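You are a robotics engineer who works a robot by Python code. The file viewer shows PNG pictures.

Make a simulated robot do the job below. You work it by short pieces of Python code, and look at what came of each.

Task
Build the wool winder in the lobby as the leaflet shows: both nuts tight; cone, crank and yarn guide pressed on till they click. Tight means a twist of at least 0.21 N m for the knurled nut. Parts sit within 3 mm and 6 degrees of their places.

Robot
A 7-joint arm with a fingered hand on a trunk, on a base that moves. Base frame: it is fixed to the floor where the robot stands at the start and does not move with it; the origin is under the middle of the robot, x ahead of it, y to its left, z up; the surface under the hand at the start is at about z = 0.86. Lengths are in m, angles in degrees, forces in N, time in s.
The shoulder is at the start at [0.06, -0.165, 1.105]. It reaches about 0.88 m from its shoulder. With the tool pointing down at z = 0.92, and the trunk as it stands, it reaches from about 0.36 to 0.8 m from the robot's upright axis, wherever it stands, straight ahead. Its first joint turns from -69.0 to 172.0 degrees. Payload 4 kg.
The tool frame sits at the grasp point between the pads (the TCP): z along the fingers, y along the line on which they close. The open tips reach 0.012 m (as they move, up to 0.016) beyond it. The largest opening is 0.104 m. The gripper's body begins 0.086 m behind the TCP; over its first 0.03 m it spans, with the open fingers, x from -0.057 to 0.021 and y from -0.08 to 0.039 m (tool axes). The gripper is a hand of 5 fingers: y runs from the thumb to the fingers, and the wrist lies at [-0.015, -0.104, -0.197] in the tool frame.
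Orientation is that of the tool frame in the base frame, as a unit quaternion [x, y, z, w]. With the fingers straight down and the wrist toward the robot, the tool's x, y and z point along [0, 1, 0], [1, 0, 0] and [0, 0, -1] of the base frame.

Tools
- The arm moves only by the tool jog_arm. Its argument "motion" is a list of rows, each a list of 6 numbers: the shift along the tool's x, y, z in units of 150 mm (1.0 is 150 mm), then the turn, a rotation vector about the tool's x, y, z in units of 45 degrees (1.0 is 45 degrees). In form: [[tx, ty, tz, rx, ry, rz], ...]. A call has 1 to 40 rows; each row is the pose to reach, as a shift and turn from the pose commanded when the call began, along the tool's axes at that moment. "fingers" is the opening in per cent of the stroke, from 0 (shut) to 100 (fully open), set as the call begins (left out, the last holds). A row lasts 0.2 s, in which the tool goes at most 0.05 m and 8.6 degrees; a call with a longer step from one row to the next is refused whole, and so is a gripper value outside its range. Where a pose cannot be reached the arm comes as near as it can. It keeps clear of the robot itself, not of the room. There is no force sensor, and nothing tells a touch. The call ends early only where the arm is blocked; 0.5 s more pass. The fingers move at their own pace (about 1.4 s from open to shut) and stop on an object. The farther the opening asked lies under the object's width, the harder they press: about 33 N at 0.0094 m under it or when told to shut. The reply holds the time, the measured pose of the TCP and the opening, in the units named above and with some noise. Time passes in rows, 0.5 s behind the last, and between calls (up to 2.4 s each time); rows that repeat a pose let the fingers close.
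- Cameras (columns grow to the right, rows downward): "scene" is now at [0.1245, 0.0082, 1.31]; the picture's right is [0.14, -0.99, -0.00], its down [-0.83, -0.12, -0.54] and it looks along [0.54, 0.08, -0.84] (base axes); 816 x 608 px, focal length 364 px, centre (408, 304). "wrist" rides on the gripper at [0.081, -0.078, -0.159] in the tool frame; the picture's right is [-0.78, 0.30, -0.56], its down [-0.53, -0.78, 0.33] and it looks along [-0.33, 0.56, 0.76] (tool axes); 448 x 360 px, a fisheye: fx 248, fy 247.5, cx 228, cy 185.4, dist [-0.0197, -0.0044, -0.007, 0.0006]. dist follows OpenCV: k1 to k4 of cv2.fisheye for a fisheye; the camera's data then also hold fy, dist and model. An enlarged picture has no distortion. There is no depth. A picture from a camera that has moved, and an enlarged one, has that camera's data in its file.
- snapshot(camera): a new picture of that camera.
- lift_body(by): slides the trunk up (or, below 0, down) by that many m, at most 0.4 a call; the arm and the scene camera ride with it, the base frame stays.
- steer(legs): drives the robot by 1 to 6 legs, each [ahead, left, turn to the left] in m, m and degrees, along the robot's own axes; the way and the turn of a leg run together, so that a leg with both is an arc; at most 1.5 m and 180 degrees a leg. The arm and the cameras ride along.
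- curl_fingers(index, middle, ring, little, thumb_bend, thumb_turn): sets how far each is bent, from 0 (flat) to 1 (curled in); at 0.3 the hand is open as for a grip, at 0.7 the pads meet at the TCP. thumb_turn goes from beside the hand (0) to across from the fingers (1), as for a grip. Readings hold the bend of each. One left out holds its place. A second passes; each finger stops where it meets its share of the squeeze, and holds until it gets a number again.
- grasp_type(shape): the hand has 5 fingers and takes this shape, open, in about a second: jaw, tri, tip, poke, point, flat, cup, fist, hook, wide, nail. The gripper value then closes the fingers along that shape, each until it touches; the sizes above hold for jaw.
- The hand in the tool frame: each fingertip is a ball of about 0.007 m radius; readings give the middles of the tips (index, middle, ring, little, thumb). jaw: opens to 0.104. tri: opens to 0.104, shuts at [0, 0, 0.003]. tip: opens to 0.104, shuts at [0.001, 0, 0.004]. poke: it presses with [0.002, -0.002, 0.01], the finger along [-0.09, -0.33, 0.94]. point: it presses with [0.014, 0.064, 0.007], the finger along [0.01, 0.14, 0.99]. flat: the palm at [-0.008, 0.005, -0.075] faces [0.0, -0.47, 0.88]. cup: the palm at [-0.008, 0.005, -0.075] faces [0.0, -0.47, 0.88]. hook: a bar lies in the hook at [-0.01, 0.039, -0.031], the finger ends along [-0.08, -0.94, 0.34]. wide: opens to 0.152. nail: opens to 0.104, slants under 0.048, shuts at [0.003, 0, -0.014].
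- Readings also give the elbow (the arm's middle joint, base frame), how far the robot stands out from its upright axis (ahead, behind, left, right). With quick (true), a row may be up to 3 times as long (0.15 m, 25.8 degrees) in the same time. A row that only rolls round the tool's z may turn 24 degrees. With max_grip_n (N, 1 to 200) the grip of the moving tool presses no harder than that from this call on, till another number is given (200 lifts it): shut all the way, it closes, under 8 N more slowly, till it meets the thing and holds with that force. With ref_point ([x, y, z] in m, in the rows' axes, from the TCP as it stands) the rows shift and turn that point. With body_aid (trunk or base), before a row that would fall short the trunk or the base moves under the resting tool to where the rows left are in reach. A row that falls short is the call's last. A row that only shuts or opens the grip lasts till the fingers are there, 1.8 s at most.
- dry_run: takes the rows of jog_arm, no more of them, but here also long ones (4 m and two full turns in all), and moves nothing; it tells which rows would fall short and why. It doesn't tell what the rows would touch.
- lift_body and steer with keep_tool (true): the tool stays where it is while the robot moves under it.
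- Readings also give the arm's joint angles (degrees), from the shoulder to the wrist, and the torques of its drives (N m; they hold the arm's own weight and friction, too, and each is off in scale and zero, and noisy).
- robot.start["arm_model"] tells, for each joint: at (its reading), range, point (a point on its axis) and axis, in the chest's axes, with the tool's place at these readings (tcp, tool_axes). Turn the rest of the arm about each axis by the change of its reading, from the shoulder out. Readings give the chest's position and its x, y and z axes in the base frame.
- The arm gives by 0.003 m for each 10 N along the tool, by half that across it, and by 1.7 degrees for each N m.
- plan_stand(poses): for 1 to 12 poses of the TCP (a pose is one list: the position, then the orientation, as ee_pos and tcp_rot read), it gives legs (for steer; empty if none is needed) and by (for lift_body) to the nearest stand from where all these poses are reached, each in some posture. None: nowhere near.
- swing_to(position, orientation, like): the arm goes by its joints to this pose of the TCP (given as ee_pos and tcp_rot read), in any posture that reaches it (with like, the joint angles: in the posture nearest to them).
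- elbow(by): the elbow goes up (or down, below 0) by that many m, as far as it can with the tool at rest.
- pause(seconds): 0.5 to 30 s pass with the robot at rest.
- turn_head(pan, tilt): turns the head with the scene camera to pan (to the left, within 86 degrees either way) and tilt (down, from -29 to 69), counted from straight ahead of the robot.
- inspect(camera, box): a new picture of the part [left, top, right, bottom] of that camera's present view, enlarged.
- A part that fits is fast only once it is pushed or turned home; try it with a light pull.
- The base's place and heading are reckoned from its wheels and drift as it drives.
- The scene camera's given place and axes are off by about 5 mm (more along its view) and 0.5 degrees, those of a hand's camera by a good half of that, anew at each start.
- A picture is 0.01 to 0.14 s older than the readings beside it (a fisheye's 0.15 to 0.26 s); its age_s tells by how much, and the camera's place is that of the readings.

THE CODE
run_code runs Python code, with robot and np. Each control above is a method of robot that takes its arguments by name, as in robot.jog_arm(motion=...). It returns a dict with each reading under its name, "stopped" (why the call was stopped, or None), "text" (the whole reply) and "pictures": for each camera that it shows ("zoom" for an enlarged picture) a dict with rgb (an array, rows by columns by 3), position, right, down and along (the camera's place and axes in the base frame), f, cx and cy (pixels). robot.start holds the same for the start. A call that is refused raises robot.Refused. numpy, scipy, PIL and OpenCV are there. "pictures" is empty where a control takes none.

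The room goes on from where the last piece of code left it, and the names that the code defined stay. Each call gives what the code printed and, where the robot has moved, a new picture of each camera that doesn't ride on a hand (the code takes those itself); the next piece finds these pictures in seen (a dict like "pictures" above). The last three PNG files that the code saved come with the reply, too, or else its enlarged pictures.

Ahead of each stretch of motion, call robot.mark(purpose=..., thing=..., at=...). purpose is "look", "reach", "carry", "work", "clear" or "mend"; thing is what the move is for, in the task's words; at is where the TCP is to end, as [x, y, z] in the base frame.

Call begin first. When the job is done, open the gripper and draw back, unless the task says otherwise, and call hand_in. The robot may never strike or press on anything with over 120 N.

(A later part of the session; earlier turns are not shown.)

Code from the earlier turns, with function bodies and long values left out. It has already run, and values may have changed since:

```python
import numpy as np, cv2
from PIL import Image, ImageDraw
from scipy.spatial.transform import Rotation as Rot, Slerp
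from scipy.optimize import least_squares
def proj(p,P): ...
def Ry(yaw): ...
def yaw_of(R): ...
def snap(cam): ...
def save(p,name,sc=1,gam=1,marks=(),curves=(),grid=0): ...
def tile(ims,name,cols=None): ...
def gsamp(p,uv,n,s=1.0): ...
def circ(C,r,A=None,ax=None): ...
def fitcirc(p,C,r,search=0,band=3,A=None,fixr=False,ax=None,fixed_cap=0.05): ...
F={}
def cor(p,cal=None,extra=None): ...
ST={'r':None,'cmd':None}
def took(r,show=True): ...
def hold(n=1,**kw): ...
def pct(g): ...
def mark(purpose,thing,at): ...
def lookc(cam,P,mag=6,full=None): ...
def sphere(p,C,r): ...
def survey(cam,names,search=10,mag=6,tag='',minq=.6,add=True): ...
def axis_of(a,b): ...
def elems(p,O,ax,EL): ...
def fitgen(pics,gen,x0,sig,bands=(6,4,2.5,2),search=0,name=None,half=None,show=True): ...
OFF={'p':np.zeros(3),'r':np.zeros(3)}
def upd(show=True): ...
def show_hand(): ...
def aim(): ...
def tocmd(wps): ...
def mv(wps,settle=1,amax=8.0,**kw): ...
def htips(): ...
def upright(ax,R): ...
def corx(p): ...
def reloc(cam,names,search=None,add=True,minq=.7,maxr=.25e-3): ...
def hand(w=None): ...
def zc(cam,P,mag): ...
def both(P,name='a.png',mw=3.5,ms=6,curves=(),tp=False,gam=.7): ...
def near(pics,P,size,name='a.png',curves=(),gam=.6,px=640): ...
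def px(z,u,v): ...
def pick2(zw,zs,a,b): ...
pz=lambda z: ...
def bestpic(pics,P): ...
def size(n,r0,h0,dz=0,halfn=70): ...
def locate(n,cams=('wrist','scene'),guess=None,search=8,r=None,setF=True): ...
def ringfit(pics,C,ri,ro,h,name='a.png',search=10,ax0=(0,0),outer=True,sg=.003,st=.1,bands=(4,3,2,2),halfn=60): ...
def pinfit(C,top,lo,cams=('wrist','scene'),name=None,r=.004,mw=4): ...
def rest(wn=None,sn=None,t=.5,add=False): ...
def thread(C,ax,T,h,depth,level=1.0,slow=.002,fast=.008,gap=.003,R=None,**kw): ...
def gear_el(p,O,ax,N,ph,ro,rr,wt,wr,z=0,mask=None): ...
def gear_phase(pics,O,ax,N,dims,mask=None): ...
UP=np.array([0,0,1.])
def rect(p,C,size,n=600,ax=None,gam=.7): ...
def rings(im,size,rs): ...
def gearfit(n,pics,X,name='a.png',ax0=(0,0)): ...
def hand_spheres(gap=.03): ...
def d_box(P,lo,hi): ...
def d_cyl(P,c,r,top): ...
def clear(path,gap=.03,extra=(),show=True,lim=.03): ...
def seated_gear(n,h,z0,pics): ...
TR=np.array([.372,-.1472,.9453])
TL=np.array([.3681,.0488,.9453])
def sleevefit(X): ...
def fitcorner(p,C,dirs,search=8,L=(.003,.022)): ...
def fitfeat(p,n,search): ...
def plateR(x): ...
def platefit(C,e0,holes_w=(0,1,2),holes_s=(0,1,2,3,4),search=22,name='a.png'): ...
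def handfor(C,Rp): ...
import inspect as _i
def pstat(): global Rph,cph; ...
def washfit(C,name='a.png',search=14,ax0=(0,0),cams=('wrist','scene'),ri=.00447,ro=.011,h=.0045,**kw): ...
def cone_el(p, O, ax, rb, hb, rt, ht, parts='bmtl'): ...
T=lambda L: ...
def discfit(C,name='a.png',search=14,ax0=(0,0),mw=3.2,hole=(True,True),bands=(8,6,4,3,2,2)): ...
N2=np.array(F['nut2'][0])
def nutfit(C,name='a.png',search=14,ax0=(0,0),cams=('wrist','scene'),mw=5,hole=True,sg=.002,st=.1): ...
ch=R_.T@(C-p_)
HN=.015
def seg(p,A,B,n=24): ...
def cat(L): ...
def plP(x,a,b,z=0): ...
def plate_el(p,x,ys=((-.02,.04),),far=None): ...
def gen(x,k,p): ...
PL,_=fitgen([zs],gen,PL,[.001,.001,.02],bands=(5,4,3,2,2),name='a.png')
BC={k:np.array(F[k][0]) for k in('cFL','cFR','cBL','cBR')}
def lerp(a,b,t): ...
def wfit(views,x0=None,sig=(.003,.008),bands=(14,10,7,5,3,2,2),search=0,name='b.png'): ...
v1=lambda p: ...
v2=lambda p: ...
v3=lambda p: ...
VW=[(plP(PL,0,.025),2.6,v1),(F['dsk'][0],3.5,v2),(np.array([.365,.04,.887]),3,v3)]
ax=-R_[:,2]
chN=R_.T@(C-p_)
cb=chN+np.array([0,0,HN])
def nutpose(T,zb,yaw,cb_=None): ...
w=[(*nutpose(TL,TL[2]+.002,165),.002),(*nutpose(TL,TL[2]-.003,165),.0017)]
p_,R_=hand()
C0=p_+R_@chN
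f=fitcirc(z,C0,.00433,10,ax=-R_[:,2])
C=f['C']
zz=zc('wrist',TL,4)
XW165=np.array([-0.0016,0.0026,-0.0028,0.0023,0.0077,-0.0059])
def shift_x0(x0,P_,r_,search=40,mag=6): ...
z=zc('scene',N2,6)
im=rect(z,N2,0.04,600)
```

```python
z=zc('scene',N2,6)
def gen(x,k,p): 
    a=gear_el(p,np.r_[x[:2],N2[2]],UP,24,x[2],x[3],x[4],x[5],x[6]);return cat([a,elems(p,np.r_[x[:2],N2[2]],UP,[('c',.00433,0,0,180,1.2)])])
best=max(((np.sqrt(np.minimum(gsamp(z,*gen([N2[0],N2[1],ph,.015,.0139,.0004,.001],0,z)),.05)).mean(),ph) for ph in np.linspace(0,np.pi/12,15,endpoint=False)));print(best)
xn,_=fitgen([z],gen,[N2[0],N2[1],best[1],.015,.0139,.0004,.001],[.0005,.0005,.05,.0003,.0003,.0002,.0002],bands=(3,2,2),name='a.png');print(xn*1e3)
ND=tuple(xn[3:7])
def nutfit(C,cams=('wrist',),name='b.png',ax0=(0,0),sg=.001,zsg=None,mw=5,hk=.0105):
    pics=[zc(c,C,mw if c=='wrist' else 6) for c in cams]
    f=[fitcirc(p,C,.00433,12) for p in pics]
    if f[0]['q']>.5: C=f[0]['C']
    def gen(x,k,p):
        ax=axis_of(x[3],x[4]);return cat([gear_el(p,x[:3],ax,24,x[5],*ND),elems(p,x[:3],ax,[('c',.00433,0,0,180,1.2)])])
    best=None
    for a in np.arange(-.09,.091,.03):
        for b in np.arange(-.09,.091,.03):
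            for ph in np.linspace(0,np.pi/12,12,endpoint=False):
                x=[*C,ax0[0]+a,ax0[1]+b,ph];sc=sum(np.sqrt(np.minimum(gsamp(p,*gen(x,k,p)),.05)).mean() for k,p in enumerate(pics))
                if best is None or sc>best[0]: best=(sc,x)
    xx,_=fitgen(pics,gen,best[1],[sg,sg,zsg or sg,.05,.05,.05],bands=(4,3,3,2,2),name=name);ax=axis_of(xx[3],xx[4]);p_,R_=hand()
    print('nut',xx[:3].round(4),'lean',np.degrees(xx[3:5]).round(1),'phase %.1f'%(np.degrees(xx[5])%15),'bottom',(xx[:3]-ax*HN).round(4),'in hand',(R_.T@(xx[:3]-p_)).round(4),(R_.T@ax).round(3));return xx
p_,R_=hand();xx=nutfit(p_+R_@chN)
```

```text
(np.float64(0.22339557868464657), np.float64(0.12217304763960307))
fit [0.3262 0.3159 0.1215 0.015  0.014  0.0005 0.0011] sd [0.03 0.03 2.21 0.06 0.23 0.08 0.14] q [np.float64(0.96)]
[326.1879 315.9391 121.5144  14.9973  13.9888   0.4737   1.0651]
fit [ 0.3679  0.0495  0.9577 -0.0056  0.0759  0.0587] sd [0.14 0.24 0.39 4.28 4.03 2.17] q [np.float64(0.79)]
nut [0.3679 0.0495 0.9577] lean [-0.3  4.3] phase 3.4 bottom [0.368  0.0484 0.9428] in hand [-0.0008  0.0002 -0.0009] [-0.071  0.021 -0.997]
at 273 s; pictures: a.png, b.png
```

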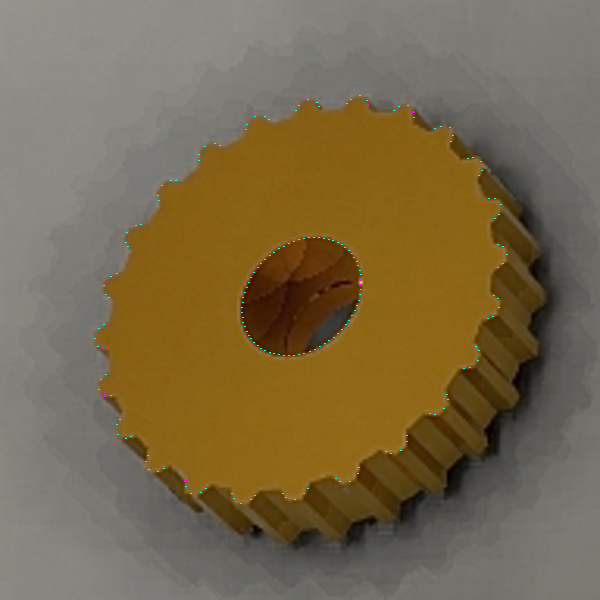

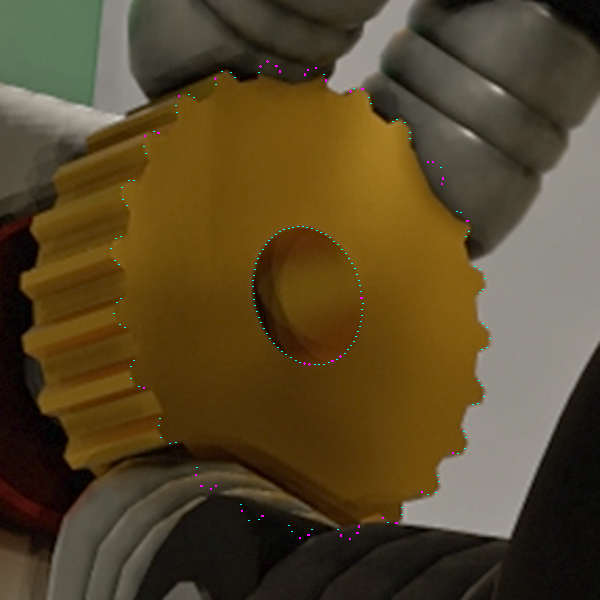

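```python
pa,Ra=aim()
mark('work','knurled nut',pa+[0,0,-.003])
r=mv([(pa+[0.0002,-0.0007,-.0005],Ra,.002),(pa+[0.0002,-0.0007,-.003],Ra,.0015)],settle=0,amax=1.5)
took(robot.pause(seconds=.5),False)
xw=wfit(VW,x0=shift_x0(XW165,F['plK'][0],.005),bands=(8,6,4,3,2,2),sig=(.002,.004),name='a.png')
p_,R_=hand();xx=nutfit(p_+R_@chN);print(ST['r']['joint torques'],ST['r']['fingertips'])
```

```text
t 274.1 pos [0.3677, 0.0501, 0.9543] yaw 164.8 tilt 0.83 gap 0.0204 stop None 
   q [78.0, 51.6, -80.9, 105.7, 117.2, -104.4, -106.0] elbow [0.2624, -0.2024, 1.1476] chest [-0.017, 0.2121, 1.1898]
fit [-0.      0.0043  0.0001  0.0085 -0.0033  0.0001] sd [0.29 0.34 0.13 1.2  1.37 1.38] q [np.float64(0.9), np.float64(0.52), np.float64(0.54)]
[0.3676 0.0491 0.9526] [0.3684 0.0471 0.9535]
fit [0.3678 0.0493 0.9538 0.0001 0.0646 0.0384] sd [0.15 0.24 0.39 4.49 4.2  2.16] q [np.float64(0.79)]
nut [0.3678 0.0493 0.9538] lean [0.  3.7] phase 2.2 bottom [0.3678 0.0483 0.9388] in hand [-0.0002 -0.0001 -0.0012] [-0.048  0.013 -0.999]
[12.58, 0.3, 6.44, 1.07, 0.74, -0.07, 0.03] [[0.0079, 0.0164, 0.0045], [-0.0094, 0.0159, 0.0037], [-0.0255, -0.0042, -0.065], [-0.0365, -0.007, -0.0704], [-0.0006, -0.019, 0.0028]]
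at 275 s; pictures: scene, a.png, b.png
```

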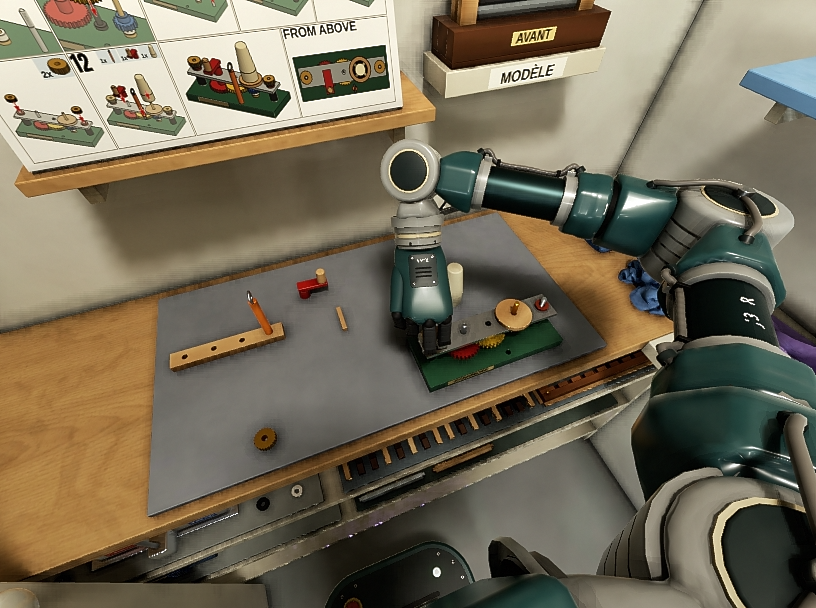

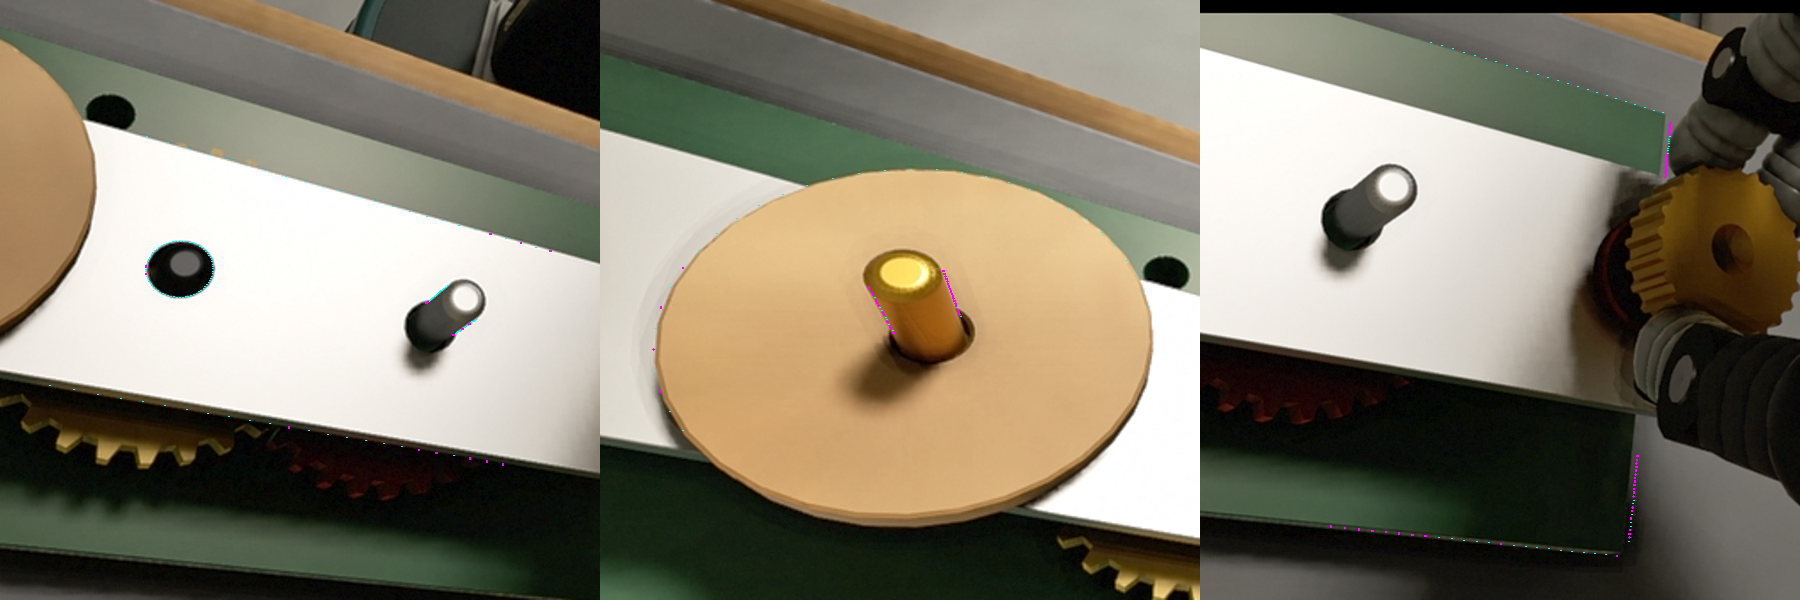

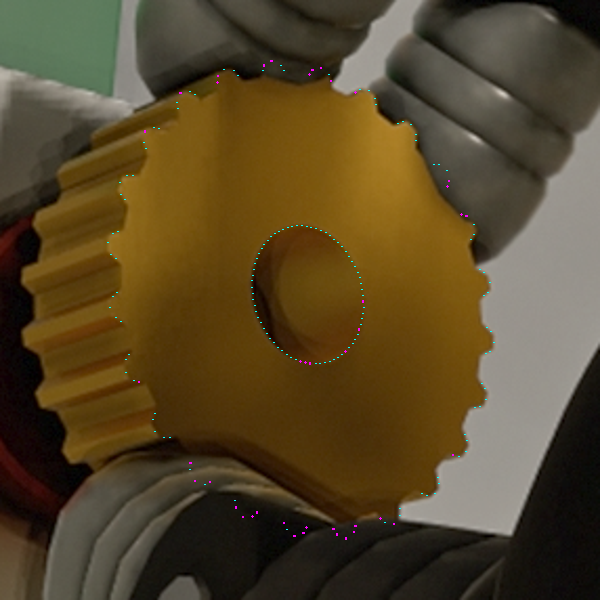

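```python
v3=lambda p:cat([seg(p,lerp(BC['cBL'],BC['cBR'],.01),lerp(BC['cBL'],BC['cBR'],.25)),seg(p,lerp(BC['cBL'],BC['cFL'],.03),lerp(BC['cBL'],BC['cFL'],.2)),seg(p,lerp(BC['cFL'],BC['cFR'],.02),lerp(BC['cFL'],BC['cFR'],.25))])
v2=lambda p:elems(p,F['dsk'][0],UP,[('c',.0288,0,180,100)])
VW=[(plP(PL,0,.025),2.6,v1),(F['dsk'][0],3.5,v2),(np.array([.365,.04,.887]),3,v3)]
xw=wfit(VW,x0=shift_x0(XW165,F['plK'][0],.005),bands=(10,8,6,4,3,2,2),sig=(.002,.003),name=None)
pa,Ra=aim()
r=mv([(pa+[0,0,-.004],Ra,.0014)],settle=0,amax=1.5)
took(robot.pause(seconds=.5),False)
xw=wfit(VW,x0=shift_x0(XW165,F['plK'][0],.005),bands=(10,8,6,4,3,2,2),sig=(.002,.003),name='a.png')
p_,R_=hand();xx=nutfit(p_+R_@chN);print(r['joint torques'],ST['r']['joint torques'],ST['r']['ee_pos'],ST['r']['fingertips'])
```

```text
fit [-0.0018  0.0029 -0.0016  0.0029  0.0084 -0.0035] sd [0.32 0.28 0.15 1.03 1.58 1.11] q [np.float64(0.94), np.float64(0.97), np.float64(0.92)]
[0.3682 0.0487 0.9545] [0.3684 0.0471 0.9535]
t 275.5 pos [0.367, 0.048, 0.9498] yaw 164.8 tilt 0.83 gap 0.0205 stop None 
   q [77.5, 51.5, -81.0, 105.6, 116.6, -104.1, -106.3] elbow [0.2614, -0.2036, 1.145] chest [-0.0167, 0.2116, 1.1908]
fit [-0.0024  0.0032 -0.0013  0.0022  0.009  -0.0032] sd [0.29 0.26 0.14 0.98 1.49 1.07] q [np.float64(0.94), np.float64(0.97), np.float64(0.9)]
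[0.3684 0.0482 0.95  ] [0.3684 0.0471 0.9495]
fit [ 0.3684  0.0479  0.9508  0.0093 -0.0064  0.0358] sd [0.13 0.22 0.35 4.62 4.54 2.1 ] q [np.float64(0.82)]
nut [0.3684 0.0479 0.9508] lean [ 0.5 -0.4] phase 2.1 bottom [0.3682 0.048  0.9358] in hand [ 0.0003 -0.0001 -0.0008] [ 0.005 -0.012 -1.   ]
[12.08, -0.21, 7.06, 1.42, 0.82, 0.38, -0.05] [12.81, 0.3, 6.61, 1.18, 0.88, 0.4, -0.02] [0.3671, 0.048, 0.9499] [[0.0095, 0.0157, 0.0039], [-0.0091, 0.0159, 0.0027], [-0.0255, -0.0042, -0.065], [-0.0365, -0.007, -0.0704], [-0.0006, -0.019, 0.0028]]
at 276 s; pictures: scene, a.png, b.png
```

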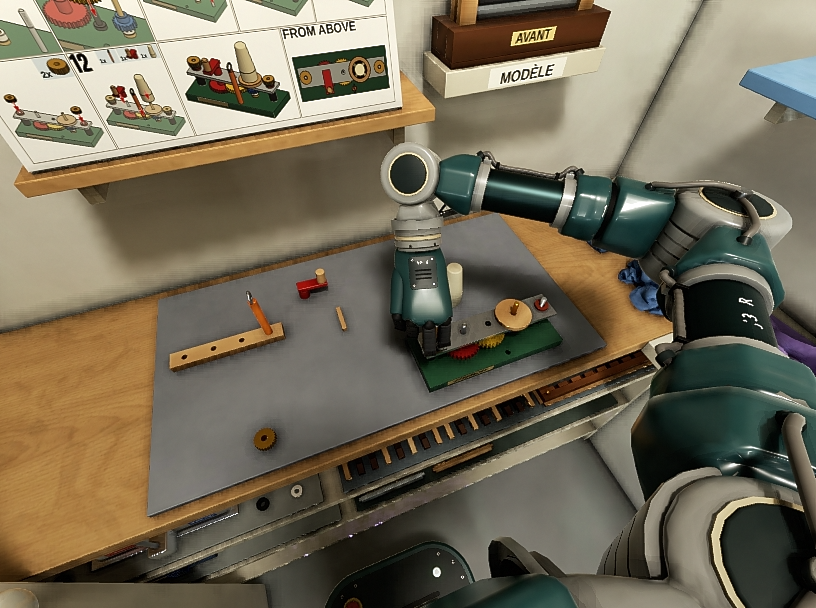

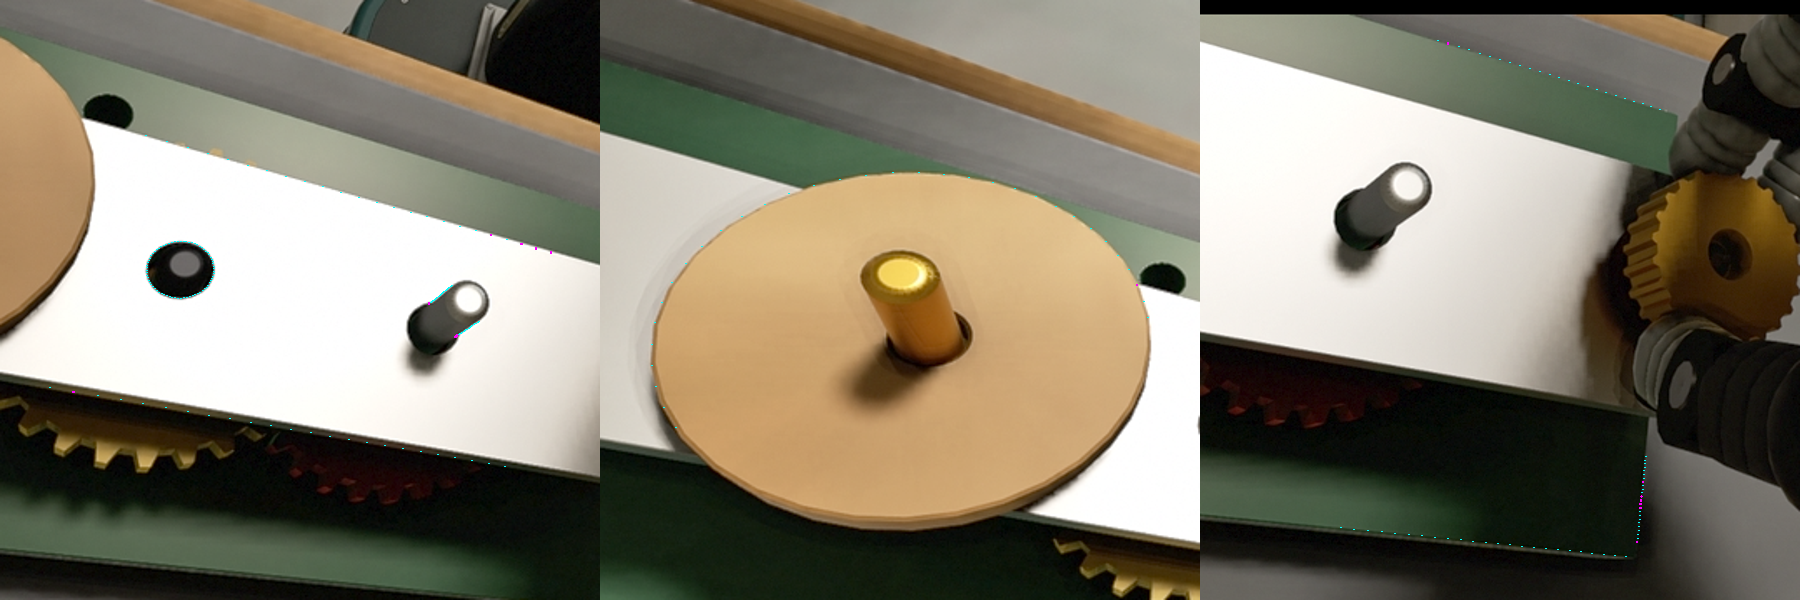

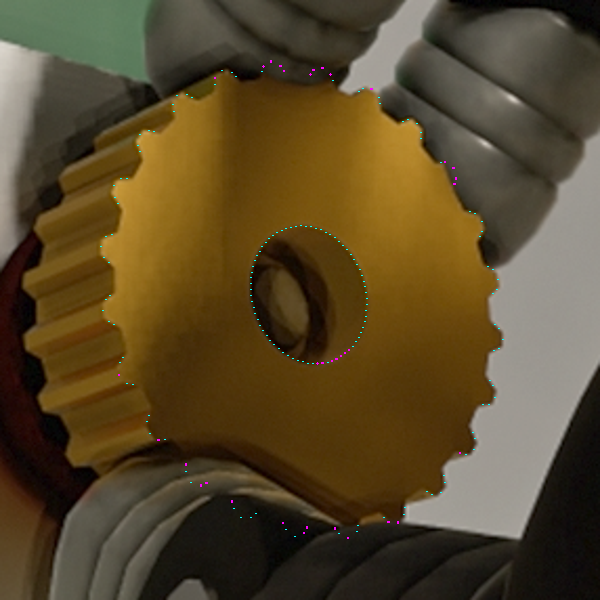

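```python
def chk165():
    took(robot.pause(seconds=.5),False)
    xw=wfit(VW,x0=shift_x0(XW165,F['plK'][0],.005),bands=(10,8,6,4,3,2,2),sig=(.002,.003),name=None)
    p_,R_=hand();xx=nutfit(p_+R_@chN);print(ST['r']['joint torques'],ST['r']['ee_pos'],ST['r']['fingertips']);return xx
pa,Ra=aim()
r=mv([(pa+[-.0002,0.0006,-.004],Ra,.0014)],settle=0,amax=1.5);print(r['joint torques'])
xx=chk165()
```

```text
t 276.7 pos [0.3675, 0.0503, 0.9485] yaw 164.8 tilt 0.83 gap 0.0201 stop None 
   q [77.3, 51.5, -81.0, 105.6, 116.4, -104.0, -106.4] elbow [0.2653, -0.2014, 1.1435] chest [-0.0171, 0.2117, 1.1909]
[9.67, -0.19, 5.03, 0.96, 0.29, 0.75, -0.14]
fit [-0.0025  0.0022 -0.0007  0.0042  0.01   -0.004 ] sd [0.29 0.26 0.14 0.98 1.5  1.08] q [np.float64(0.94), np.float64(0.91), np.float64(0.86)]
[0.3681 0.0485 0.9491] [0.3682 0.0477 0.9455]
fit [ 0.3682  0.0482  0.9505  0.0056 -0.01    0.0361] sd [0.13 0.22 0.35 4.39 4.43 2.  ] q [np.float64(0.82)]
nut [0.3682 0.0482 0.9505] lean [ 0.3 -0.6] phase 2.1 bottom [0.3681 0.0483 0.9355] in hand [ 0.0003 -0.0001 -0.0014] [ 0.008 -0.011 -1.   ]
[10.47, -0.42, 4.98, 0.53, 0.28, 0.68, -0.17] [0.3674, 0.0504, 0.9486] [[0.0095, 0.0157, 0.0039], [-0.0087, 0.0146, 0.0021], [-0.0255, -0.0042, -0.065], [-0.0365, -0.007, -0.0704], [-0.0006, -0.019, 0.0028]]
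at 277 s; pictures: scene, b.png
```

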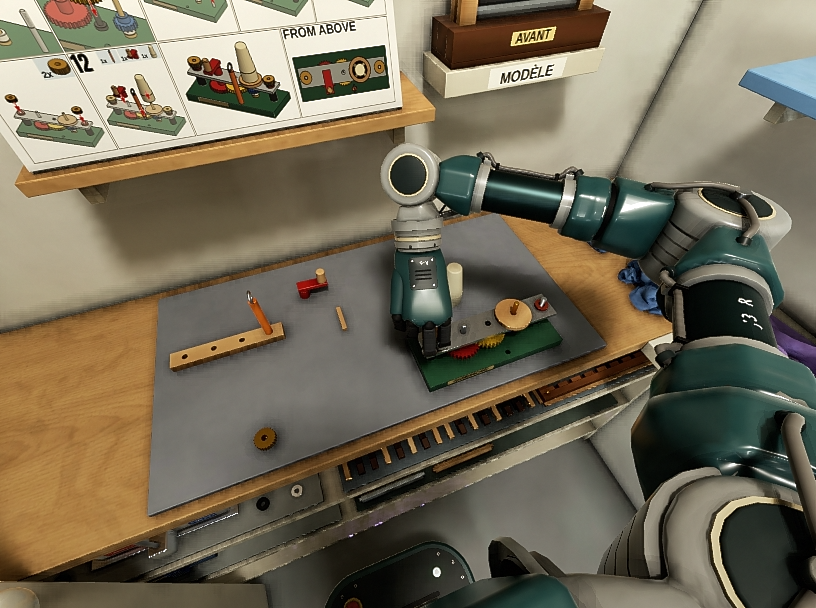

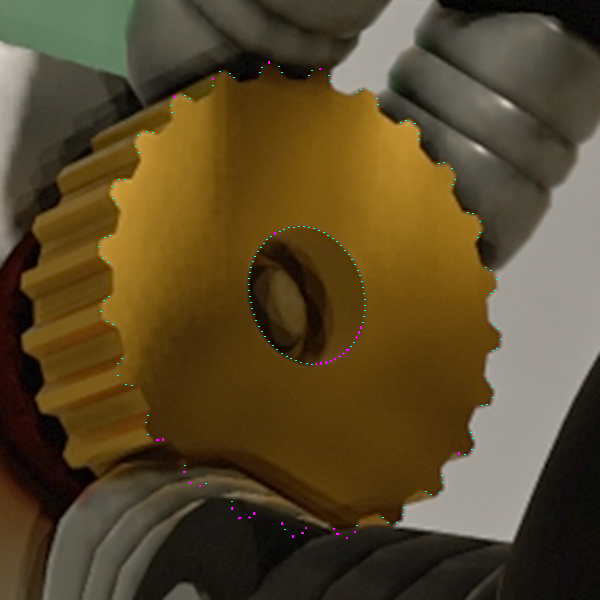

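```python
TAB={'L':{165:np.array([1.6,-2.8,-0.6,.6,.2,.1]),105:np.array([.15,-1.9,-.3,.35,0,0]),45:np.array([-.6,-.3,0,.16,-.12,-.17]),15:np.array([-.6,.2,0,.1,-.1,-.1])}}
def offat(tb,yaw):
    ks=sorted(TAB[tb]);V=np.array([TAB[tb][k] for k in ks]);v=np.array([np.interp(yaw,ks,V[:,i]) for i in range(6)]);return v[:3]*1e-3,np.radians(v[3:])
def turn(tb,T,y0,y1,z0,z1,c,step=12,lead=(),**kw):
    n=max(1,int(np.ceil(abs(y1-y0)/step)));W=[]
    for y,z in list(lead)+list(zip(np.linspace(y0,y1,n+1)[1:],np.linspace(z0,z1,n+1)[1:])):
        op,orr=offat(tb,y);R=Ry(y);W.append((np.r_[T[:2],z]-R@np.r_[c[:2],0]-op,Rot.from_rotvec(-orr).as_matrix()@R,.05))
    keep=dict(OFF);OFF['p']=np.zeros(3);OFF['r']=np.zeros(3)
    try: r=mv(W,settle=0,amax=step+1.5,**kw)
    except Exception:
        OFF.update(keep);raise
    OFF['p'],OFF['r']=offat(tb,y1);return r
cN=np.array([.0003,-.0001])
mark('work','knurled nut',[TL[0],TL[1],0.9472])
try: r=turn('L',TL,165,105,.9472,.9472,cN,step=12)
except robot.Refused as e:
    print('refused',e);r=turn('L',TL,165,105,.9472,.9472,cN,step=7)
print(r['joint torques'])
WN=['nut2','plK','hg','rk','cFL'];SN=['cFL','cBL','cFR','hg','nut2','rk','plK']
rest();print(hand()[0],aim()[0],ST['r']['joint torques'],ST['r']['fingertips'])
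zw=snap('wrist');save(zw,'w.png',2,.6)
both(TL+[0,0,.0],'a.png',mw=3.5,ms=6,curves=[circ(TL+[0,0,.005],.00433)])
```

```text
t 278.5 pos [0.3675, 0.0503, 0.9489] yaw 105.4 tilt 0.41 gap 0.0189 stop None 
   q [75.1, 69.3, -79.8, 116.0, 116.4, -71.5, -64.7] elbow [0.1737, -0.2583, 1.157] chest [-0.0198, 0.2124, 1.1876]
[8.7, 0.61, 6.41, 0.21, 0.37, 0.99, -0.11]
wrist reloc [ 0.1  0.9  0.2 -1.3 -0.1  2.1] {'nut2': 0.07, 'plK': 0.52, 'hg': 0.17, 'cFL': 0.15}
scene reloc [ 0.1 -0.   0.   0.   0.1 -0.1] {'cFL': 0.01, 'cFR': 0.03, 'hg': 0.02, 'nut2': 0.03, 'rk': 0.02, 'plK': 0.05}
[0.3677 0.0494 0.949 ] [0.3684 0.049  0.9472] [8.17, 1.4, 6.05, 0.51, 0.35, 0.75, -0.08] [[0.0095, 0.0152, 0.0043], [-0.0089, 0.0151, 0.0031], [-0.0255, -0.0042, -0.065], [-0.0365, -0.007, -0.0704], [0.0, -0.0197, 0.0035]]
at 279 s; pictures: scene, w.png, a.png
```

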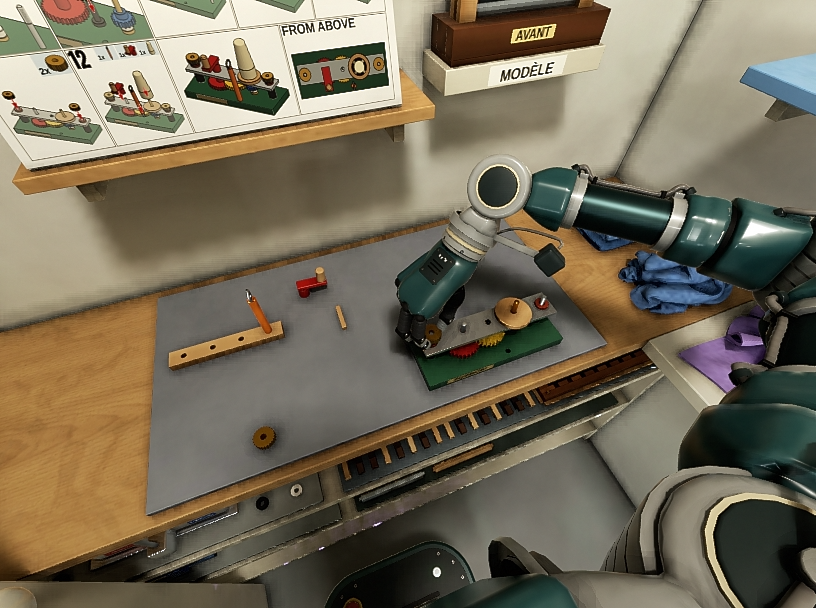

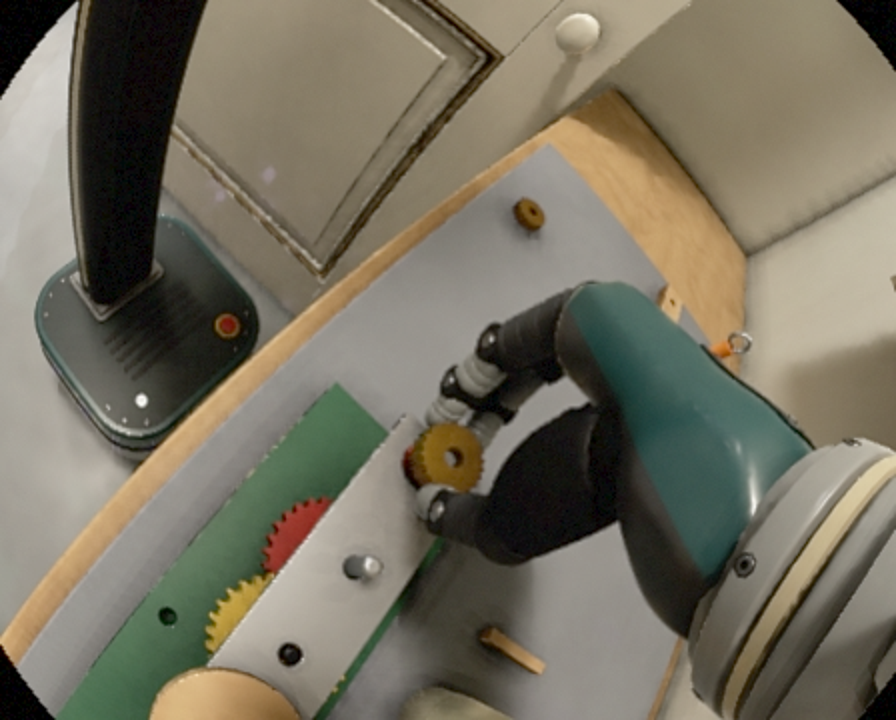

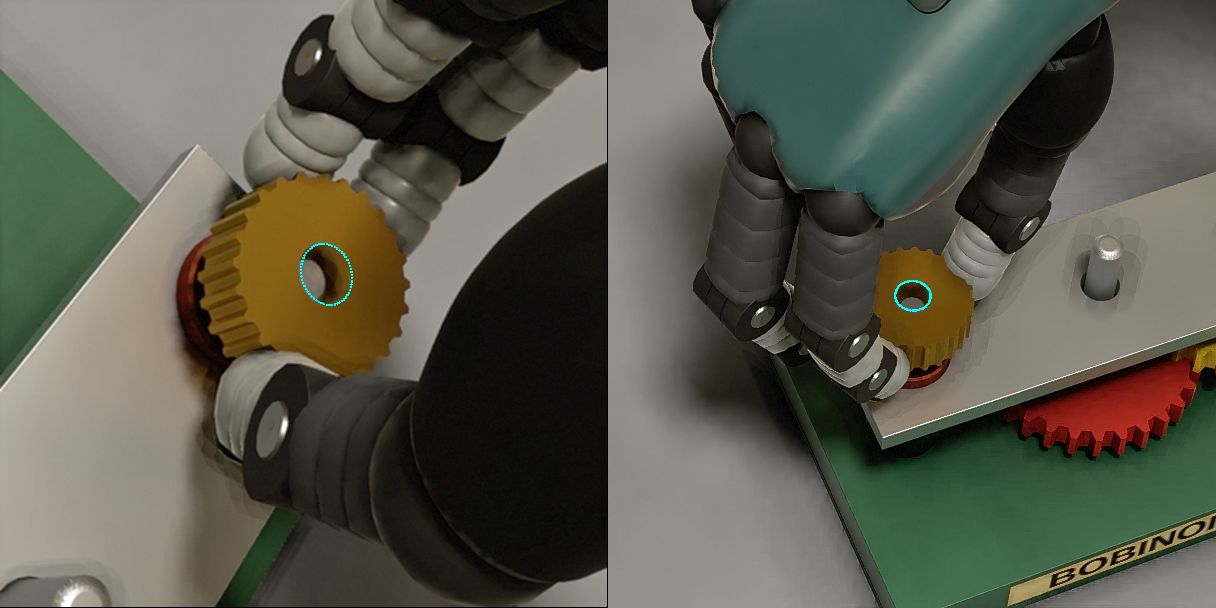

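```python
def nutz(T,z0,name='b.png',cams=('scene','wrist')):
    C=np.r_[T[:2],z0];pics=[zc(c,C,5 if c=='wrist' else 6) for c in cams];out=[];ims=[]
    for p in pics:
        def gen(x,k,p): return cat([gear_el(p,x[:3],UP,24,x[3],*ND),elems(p,x[:3],UP,[('c',.00433,0,0,180,1.2)])])
        best=max(((np.sqrt(np.minimum(gsamp(p,*gen([T[0],T[1],z0+dz,ph],0,p)),.05)).mean(),dz,ph) for dz in np.arange(-.003,.0031,.0003) for ph in np.linspace(0,np.pi/12,10,endpoint=False)))
        xx,im=fitgen([p],gen,[T[0],T[1],z0+best[1],best[2]],[.00005,.00005,.002,.05],bands=(4,3,2,2),show=False,name=None);ims+=im
        print(p['cam'],'nut z %.5f'%xx[2],'dxy',((xx[:2]-T[:2])*1e3).round(2),'phase %.2f'%(np.degrees(xx[3])%15));out.append(xx)
    if name: tile(ims,name)
    return out
o=nutz(TL,.950)
p_,R_=hand();print('nut in hand',R_.T@(np.r_[TL[:2],o[0][2]]-p_))
```

```text
scene nut z 0.94983 dxy [0.02 0.04] phase 6.19
wrist nut z 0.94994 dxy [-0.11  0.05] phase 7.49
nut in hand [-0.0003 -0.0007 -0.0008]
at 279 s; pictures: b.png
```

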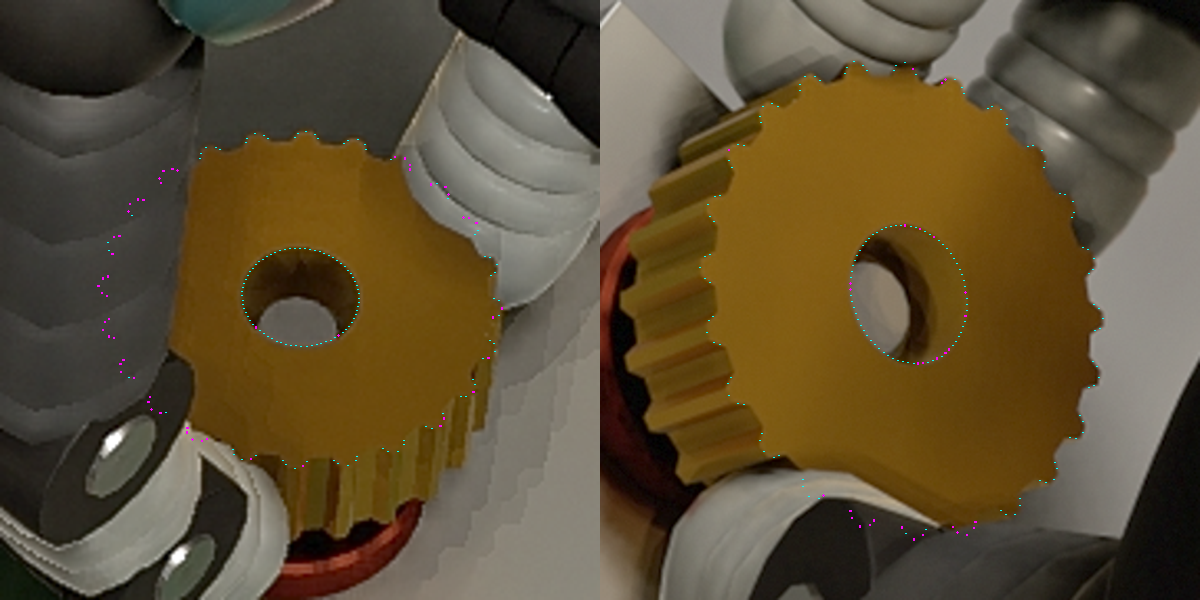

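```python
TAB['L'][105]=np.array([-.1,-1.8,-.3,.35,0,0])
r=turn('L',TL,105,25,.9474,.9468,np.array([0,-.0003]),step=13.4)
print(r['joint torques'])
WN=['nut2','plK','hg','rk','cFL','cBL']
rest();print(hand()[0],aim()[0],ST['r']['joint torques'],ST['r']['fingertips'])
o=nutz(TL,.949)
p_,R_=hand();print('nut in hand',R_.T@(np.r_[TL[:2],o[0][2]]-p_),yaw_of(R_))
```

```text
t 280.6 pos [0.367, 0.0476, 0.948] yaw 25.4 tilt 0.34 gap 0.0185 stop None 
   q [70.0, 80.4, -79.3, 142.4, 55.8, -58.4, 44.4] elbow [0.1118, -0.281, 1.1648] chest [-0.0203, 0.2141, 1.1885]
[5.6, 2.9, 5.35, -0.47, -1.08, -0.05, -0.03]
wrist reloc [ 1.7  0.7  1.2  2.2 -5.6  2.8] {'nut2': 0.16, 'plK': 0.2, 'hg': 0.1, 'rk': 0.11, 'cFL': 0.49}
scene reloc [ 0.1 -0.  -0.  -0.1  0.1  0.1] {'cFL': 0.05, 'hg': 0.07, 'nut2': 0.04, 'rk': 0.02, 'plK': 0.06}
[0.3692 0.0478 0.9479] [0.3684 0.0489 0.9468] [6.02, 2.68, 5.34, -0.66, -1.01, -0.01, -0.11] [[0.0095, 0.0152, 0.0043], [-0.0089, 0.0151, 0.0031], [-0.0255, -0.0042, -0.065], [-0.0365, -0.007, -0.0704], [-0.0001, -0.0189, 0.0027]]
scene nut z 0.94957 dxy [0.   0.01] phase 1.43
wrist nut z 0.94995 dxy [-0.02 -0.05] phase 13.75
nut in hand [ 0.0014 -0.0006 -0.0017] 25.53418502705912
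at 281 s; pictures: scene, b.png
```

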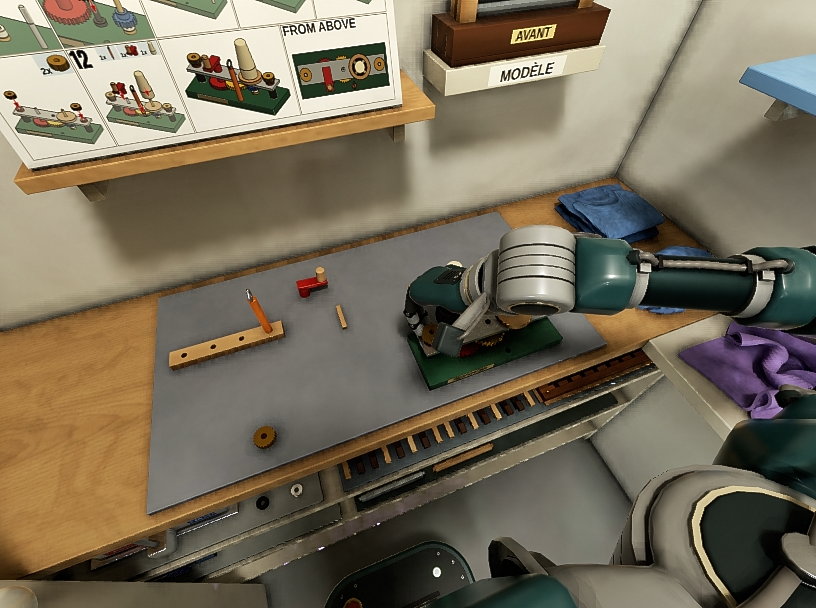

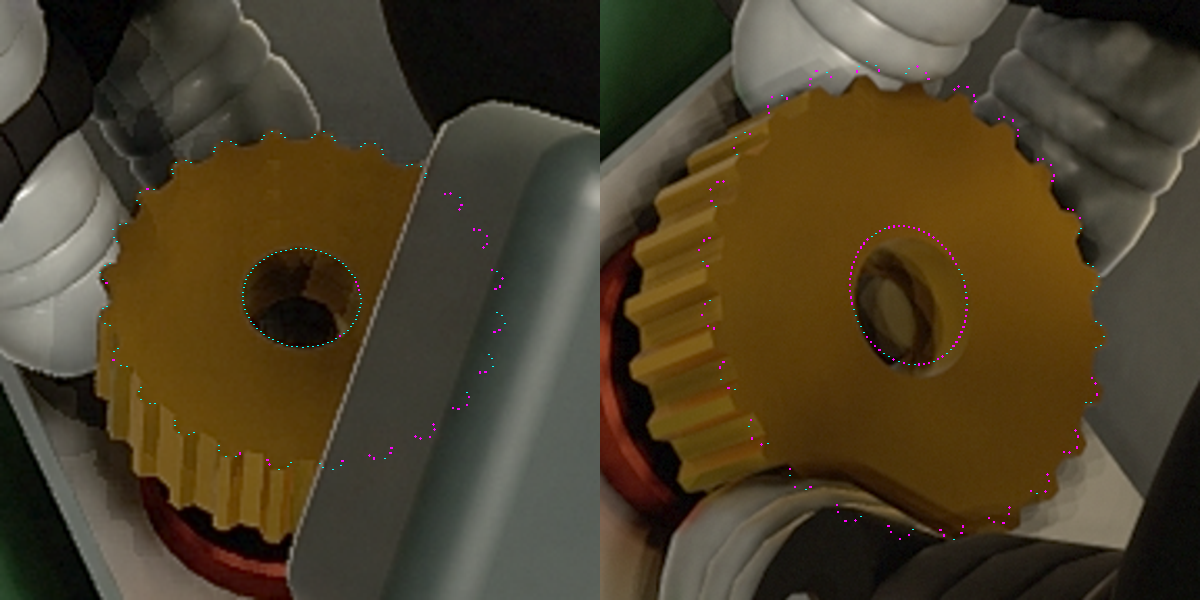

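```python
AMD=robot.start['arm_model']
def fk(q):
    Rr=np.eye(3);t=np.zeros(3);pts=[];axs=[]
    for i in range(7):
        a=np.array(AMD['axis'][i]);a/=np.linalg.norm(a);p0=np.array(AMD['point'][i]);pts.append(Rr@p0+t);axs.append(Rr@a)
        Ri=Rot.from_rotvec(a*np.radians(q[i]-AMD['at'][i])).as_matrix();t=t+Rr@(p0-Ri@p0);Rr=Rr@Ri
    return Rr@np.array(AMD['tcp'])+t,Rr@np.array(AMD['tool_axes']).T,np.array(pts),np.array(axs)
r=ST['r'];cp=np.array(r['chest position']);cR=np.array(r['chest axes']).T
pf,Rf,pts,axs=fk(r['joint angles']);print(cp+cR@pf,r['ee_pos'],yaw_of(cR@Rf),cp+cR@pts[3],r['elbow'])
def ik(P_,R_,q0,dz,q3=-82):
    def res(q):
        p,R,pts,_=fk(q);return np.r_[(cp+[0,0,dz]+cR@p-P_)*1e3,Rot.from_matrix(cR@R@R_.T).as_rotvec()*200,(q[2]-q3)*.1]
    return least_squares(res,q0).x
for T,n in((TL,'L'),(TR,'R')):
  for dz in (0,.06,.10,.14):
    q=np.array([75.1,69.3,-79.8,116.0,116.4,-71.5,-64.7]);out={}
    for seq in (range(105,211,15),range(90,-91,-15)):
        qq=q.copy()
        for yw in seq:
            qq=ik(np.r_[T[:2],.945],Ry(yw),qq,dz);out[yw]=qq.copy()
    print(n,dz,' '.join('%d:(%d,%d,%d,%d)'%(y,*out[y][3:]) for y in (210,195,180,165,45,15,-15,-45,-60,-75,-90)))
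```

```text
[0.3661 0.0507 0.9501] [0.3671, 0.0476, 0.9479] 25.433714440631654 [ 0.1105 -0.281   1.1654] [0.115, -0.2812, 1.1662]
L 0 210:(107,104,-121,-138) 195:(105,109,-116,-128) 180:(104,113,-110,-118) 165:(103,117,-103,-108) 45:(135,74,-49,12) 15:(144,48,-65,58) -15:(146,40,-94,93) -45:(141,47,-117,123) -60:(136,55,-125,139) -75:(131,64,-129,155) -90:(126,73,-131,170)
L 0.06 210:(105,95,-118,-141) 195:(102,101,-113,-131) 180:(101,106,-107,-121) 165:(101,110,-100,-112) 45:(132,63,-42,14) 15:(140,34,-60,62) -15:(142,27,-90,93) -45:(137,34,-114,121) -60:(133,41,-122,136) -75:(128,51,-127,151) -90:(123,61,-129,167)
L 0.1 210:(102,89,-116,-144) 195:(100,96,-111,-134) 180:(98,101,-105,-124) 165:(98,105,-98,-115) 45:(129,56,-38,15) 15:(137,26,-57,64) -15:(138,20,-86,93) -45:(134,26,-111,120) -60:(130,33,-119,134) -75:(125,43,-124,149) -90:(120,53,-126,164)
L 0.14 210:(99,84,-114,-147) 195:(96,91,-109,-137) 180:(95,97,-102,-127) 165:(95,102,-95,-117) 45:(125,50,-34,17) 15:(132,19,-54,66) -15:(134,13,-83,94) -45:(130,20,-107,119) -60:(126,27,-115,133) -75:(121,36,-121,147) -90:(116,46,-123,162)
R 0 210:(103,88,-124,-172) 195:(98,96,-122,-160) 180:(94,103,-119,-149) 165:(91,109,-115,-138) 45:(113,113,-48,-42) 15:(125,81,-40,9) -15:(133,52,-56,60) -45:(135,45,-83,93) -60:(133,47,-95,107) -75:(130,51,-106,121) -90:(125,57,-114,135)
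R 0.06 210:(100,83,-117,-173) 195:(96,91,-116,-162) 180:(91,98,-113,-151) 165:(89,105,-109,-141) 45:(111,114,-38,-48) 15:(122,71,-29,15) -15:(130,38,-48,70) -45:(132,35,-77,100) -60:(130,38,-90,113) -75:(127,44,-100,125) -90:(123,50,-108,138)
R 0.1 210:(98,80,-113,-174) 195:(93,88,-112,-163) 180:(89,95,-109,-153) 165:(86,102,-105,-143) 45:(108,115,-32,-52) 15:(119,62,-23,22) -15:(127,29,-45,77) -45:(129,29,-74,104) -60:(127,33,-86,116) -75:(124,39,-97,127) -90:(120,46,-104,139)
R 0.14 210:(94,76,-109,-175) 195:(89,85,-108,-165) 180:(85,92,-105,-155) 165:(82,100,-101,-146) 45:(105,117,-28,-57) 15:(115,51,-19,31) -15:(123,21,-43,83) -45:(125,23,-71,108) -60:(123,28,-83,118) -75:(120,35,-93,129) -90:(116,42,-101,141)
at 281 s; pictures: none, as the robot has not moved
```

```python
mark('work','knurled nut',[TL[0],TL[1],0.948])
hold(1,fingers=pct(0.041))
WN=['nut2','plK','hg','rk','cBL']
rest();p_,R_=hand();a_=aim();print(p_,a_[0],'off',((p_-ST['cmd'][0])*1e3).round(2),np.degrees(Rot.from_matrix(R_@ST['cmd'][1].T).as_rotvec()).round(2))
o=nutz(TL,.9496)
print('nut in hand',R_.T@(np.r_[TL[:2],o[0][2]]-p_))
print(ST['r']['joint torques'])
```

```text
t 282.6 pos [0.3691, 0.0478, 0.9462] yaw 25.3 tilt 0.11 gap 0.0407 stop None 
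   q [69.9, 80.3, -79.4, 142.4, 55.5, -58.6, 44.5] elbow [0.115, -0.2812, 1.1662] chest [-0.02, 0.2111, 1.1871]
wrist reloc [-0.7  1.   0.3 -0.3  0.2  2. ] {'nut2': 0.03, 'plK': 0.03, 'rk': 0.03}
scene reloc [-0.1 -0.  -0.1  0.   0.3  0.1] {'cFR': 0.06, 'hg': 0.08, 'nut2': 0.01, 'rk': 0.01, 'plK': 0.02}
[0.3699 0.0476 0.9471] [0.3684 0.0489 0.9468] off [ 0.88 -1.27  0.31] [ 0.03 -0.26  0.14]
scene nut z 0.94954 dxy [0.01 0.03] phase 1.16
wrist nut z 0.94962 dxy [-0.01 -0.04] phase 1.09
nut in hand [ 0.0018 -0.0011 -0.0024]
[6.23, 2.83, 5.47, 0.97, -0.64, 0.5, 0.1]
at 283 s; pictures: scene, b.png
```

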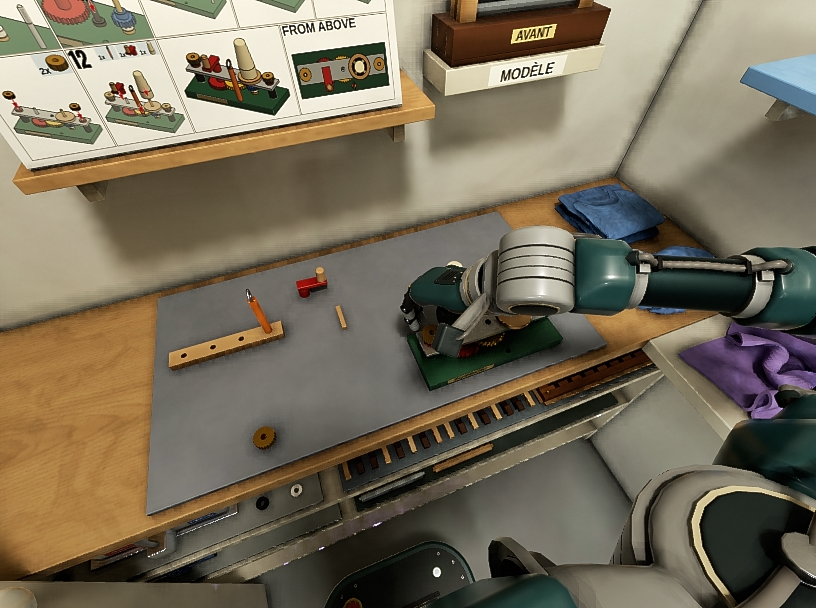

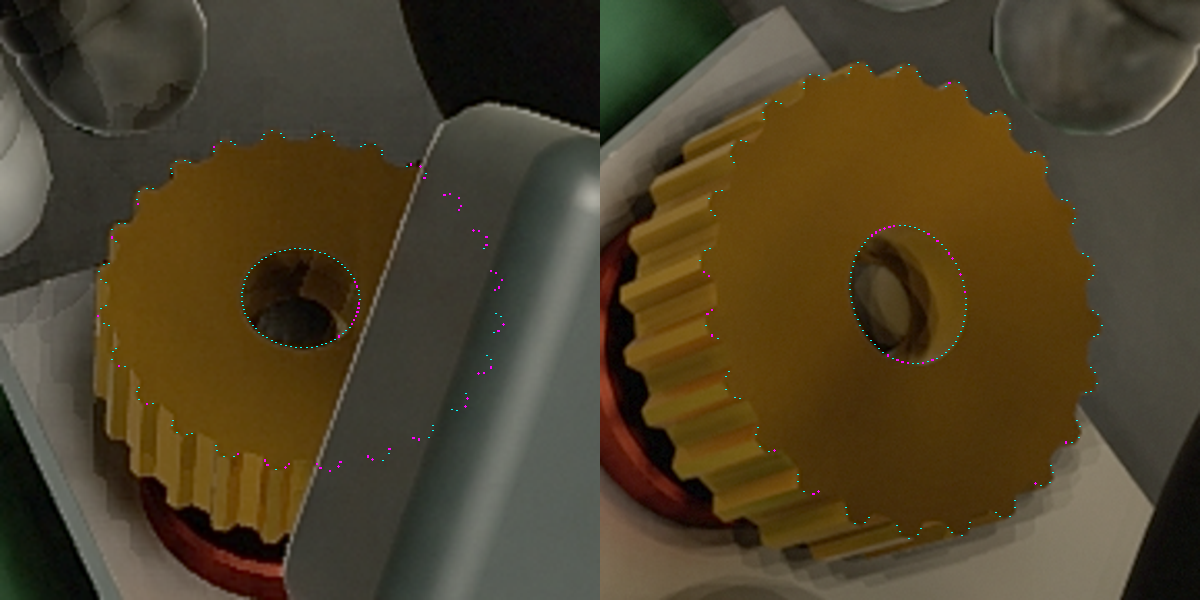

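```python
TAB['L']={25:np.array([.9,-1.3,.3,.03,-.26,.14]),105:np.array([0,-1.8,-.2,.35,0,0]),165:np.array([1.6,-2.8,-0.6,.6,.2,.1]),180:np.array([2.0,-2.9,-0.6,.6,.2,.1])}
cN=np.array([0,0.0002])
zn=0.94955
try: r=turn('L',TL,25,178,.9475,zn-.001,cN,step=22)
except robot.Refused as e:
    print('refused',e);r=turn('L',TL,25,178,.9475,zn-.001,cN,step=12)
took(robot.pause(seconds=.5),False)
xw=wfit(VW,x0=shift_x0(XW165,F['plK'][0],.005),bands=(10,8,6,4,3,2,2),sig=(.002,.003),name='a.png')
p_,R_=hand();print('off',((p_-ST['cmd'][0])*1e3).round(2),np.degrees(Rot.from_matrix(R_@ST['cmd'][1].T).as_rotvec()).round(2))
o=nutz(TL,zn,cams=('wrist',));print('nut in hand',R_.T@(np.r_[TL[:2],o[0][2]]-p_));print(ST['r']['joint torques'])
```

```text
refused row 1 steps farther than a row can; nothing moved
Traceback (most recent call last):
  File "code172", line 6, in <module>
    print('refused',e);r=turn('L',TL,25,178,.9475,zn-.001,cN,step=12)
                         ~~~~^^^^^^^^^^^^^^^^^^^^^^^^^^^^^^^^^^^^^^^^
  File "code167", line 9, in turn
    try: r=mv(W,settle=0,amax=step+1.5,**kw)
           ~~^^^^^^^^^^^^^^^^^^^^^^^^^^^^^^^
Refused: row 1 steps farther than a row can; nothing moved
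at 283 s; pictures: scene
```

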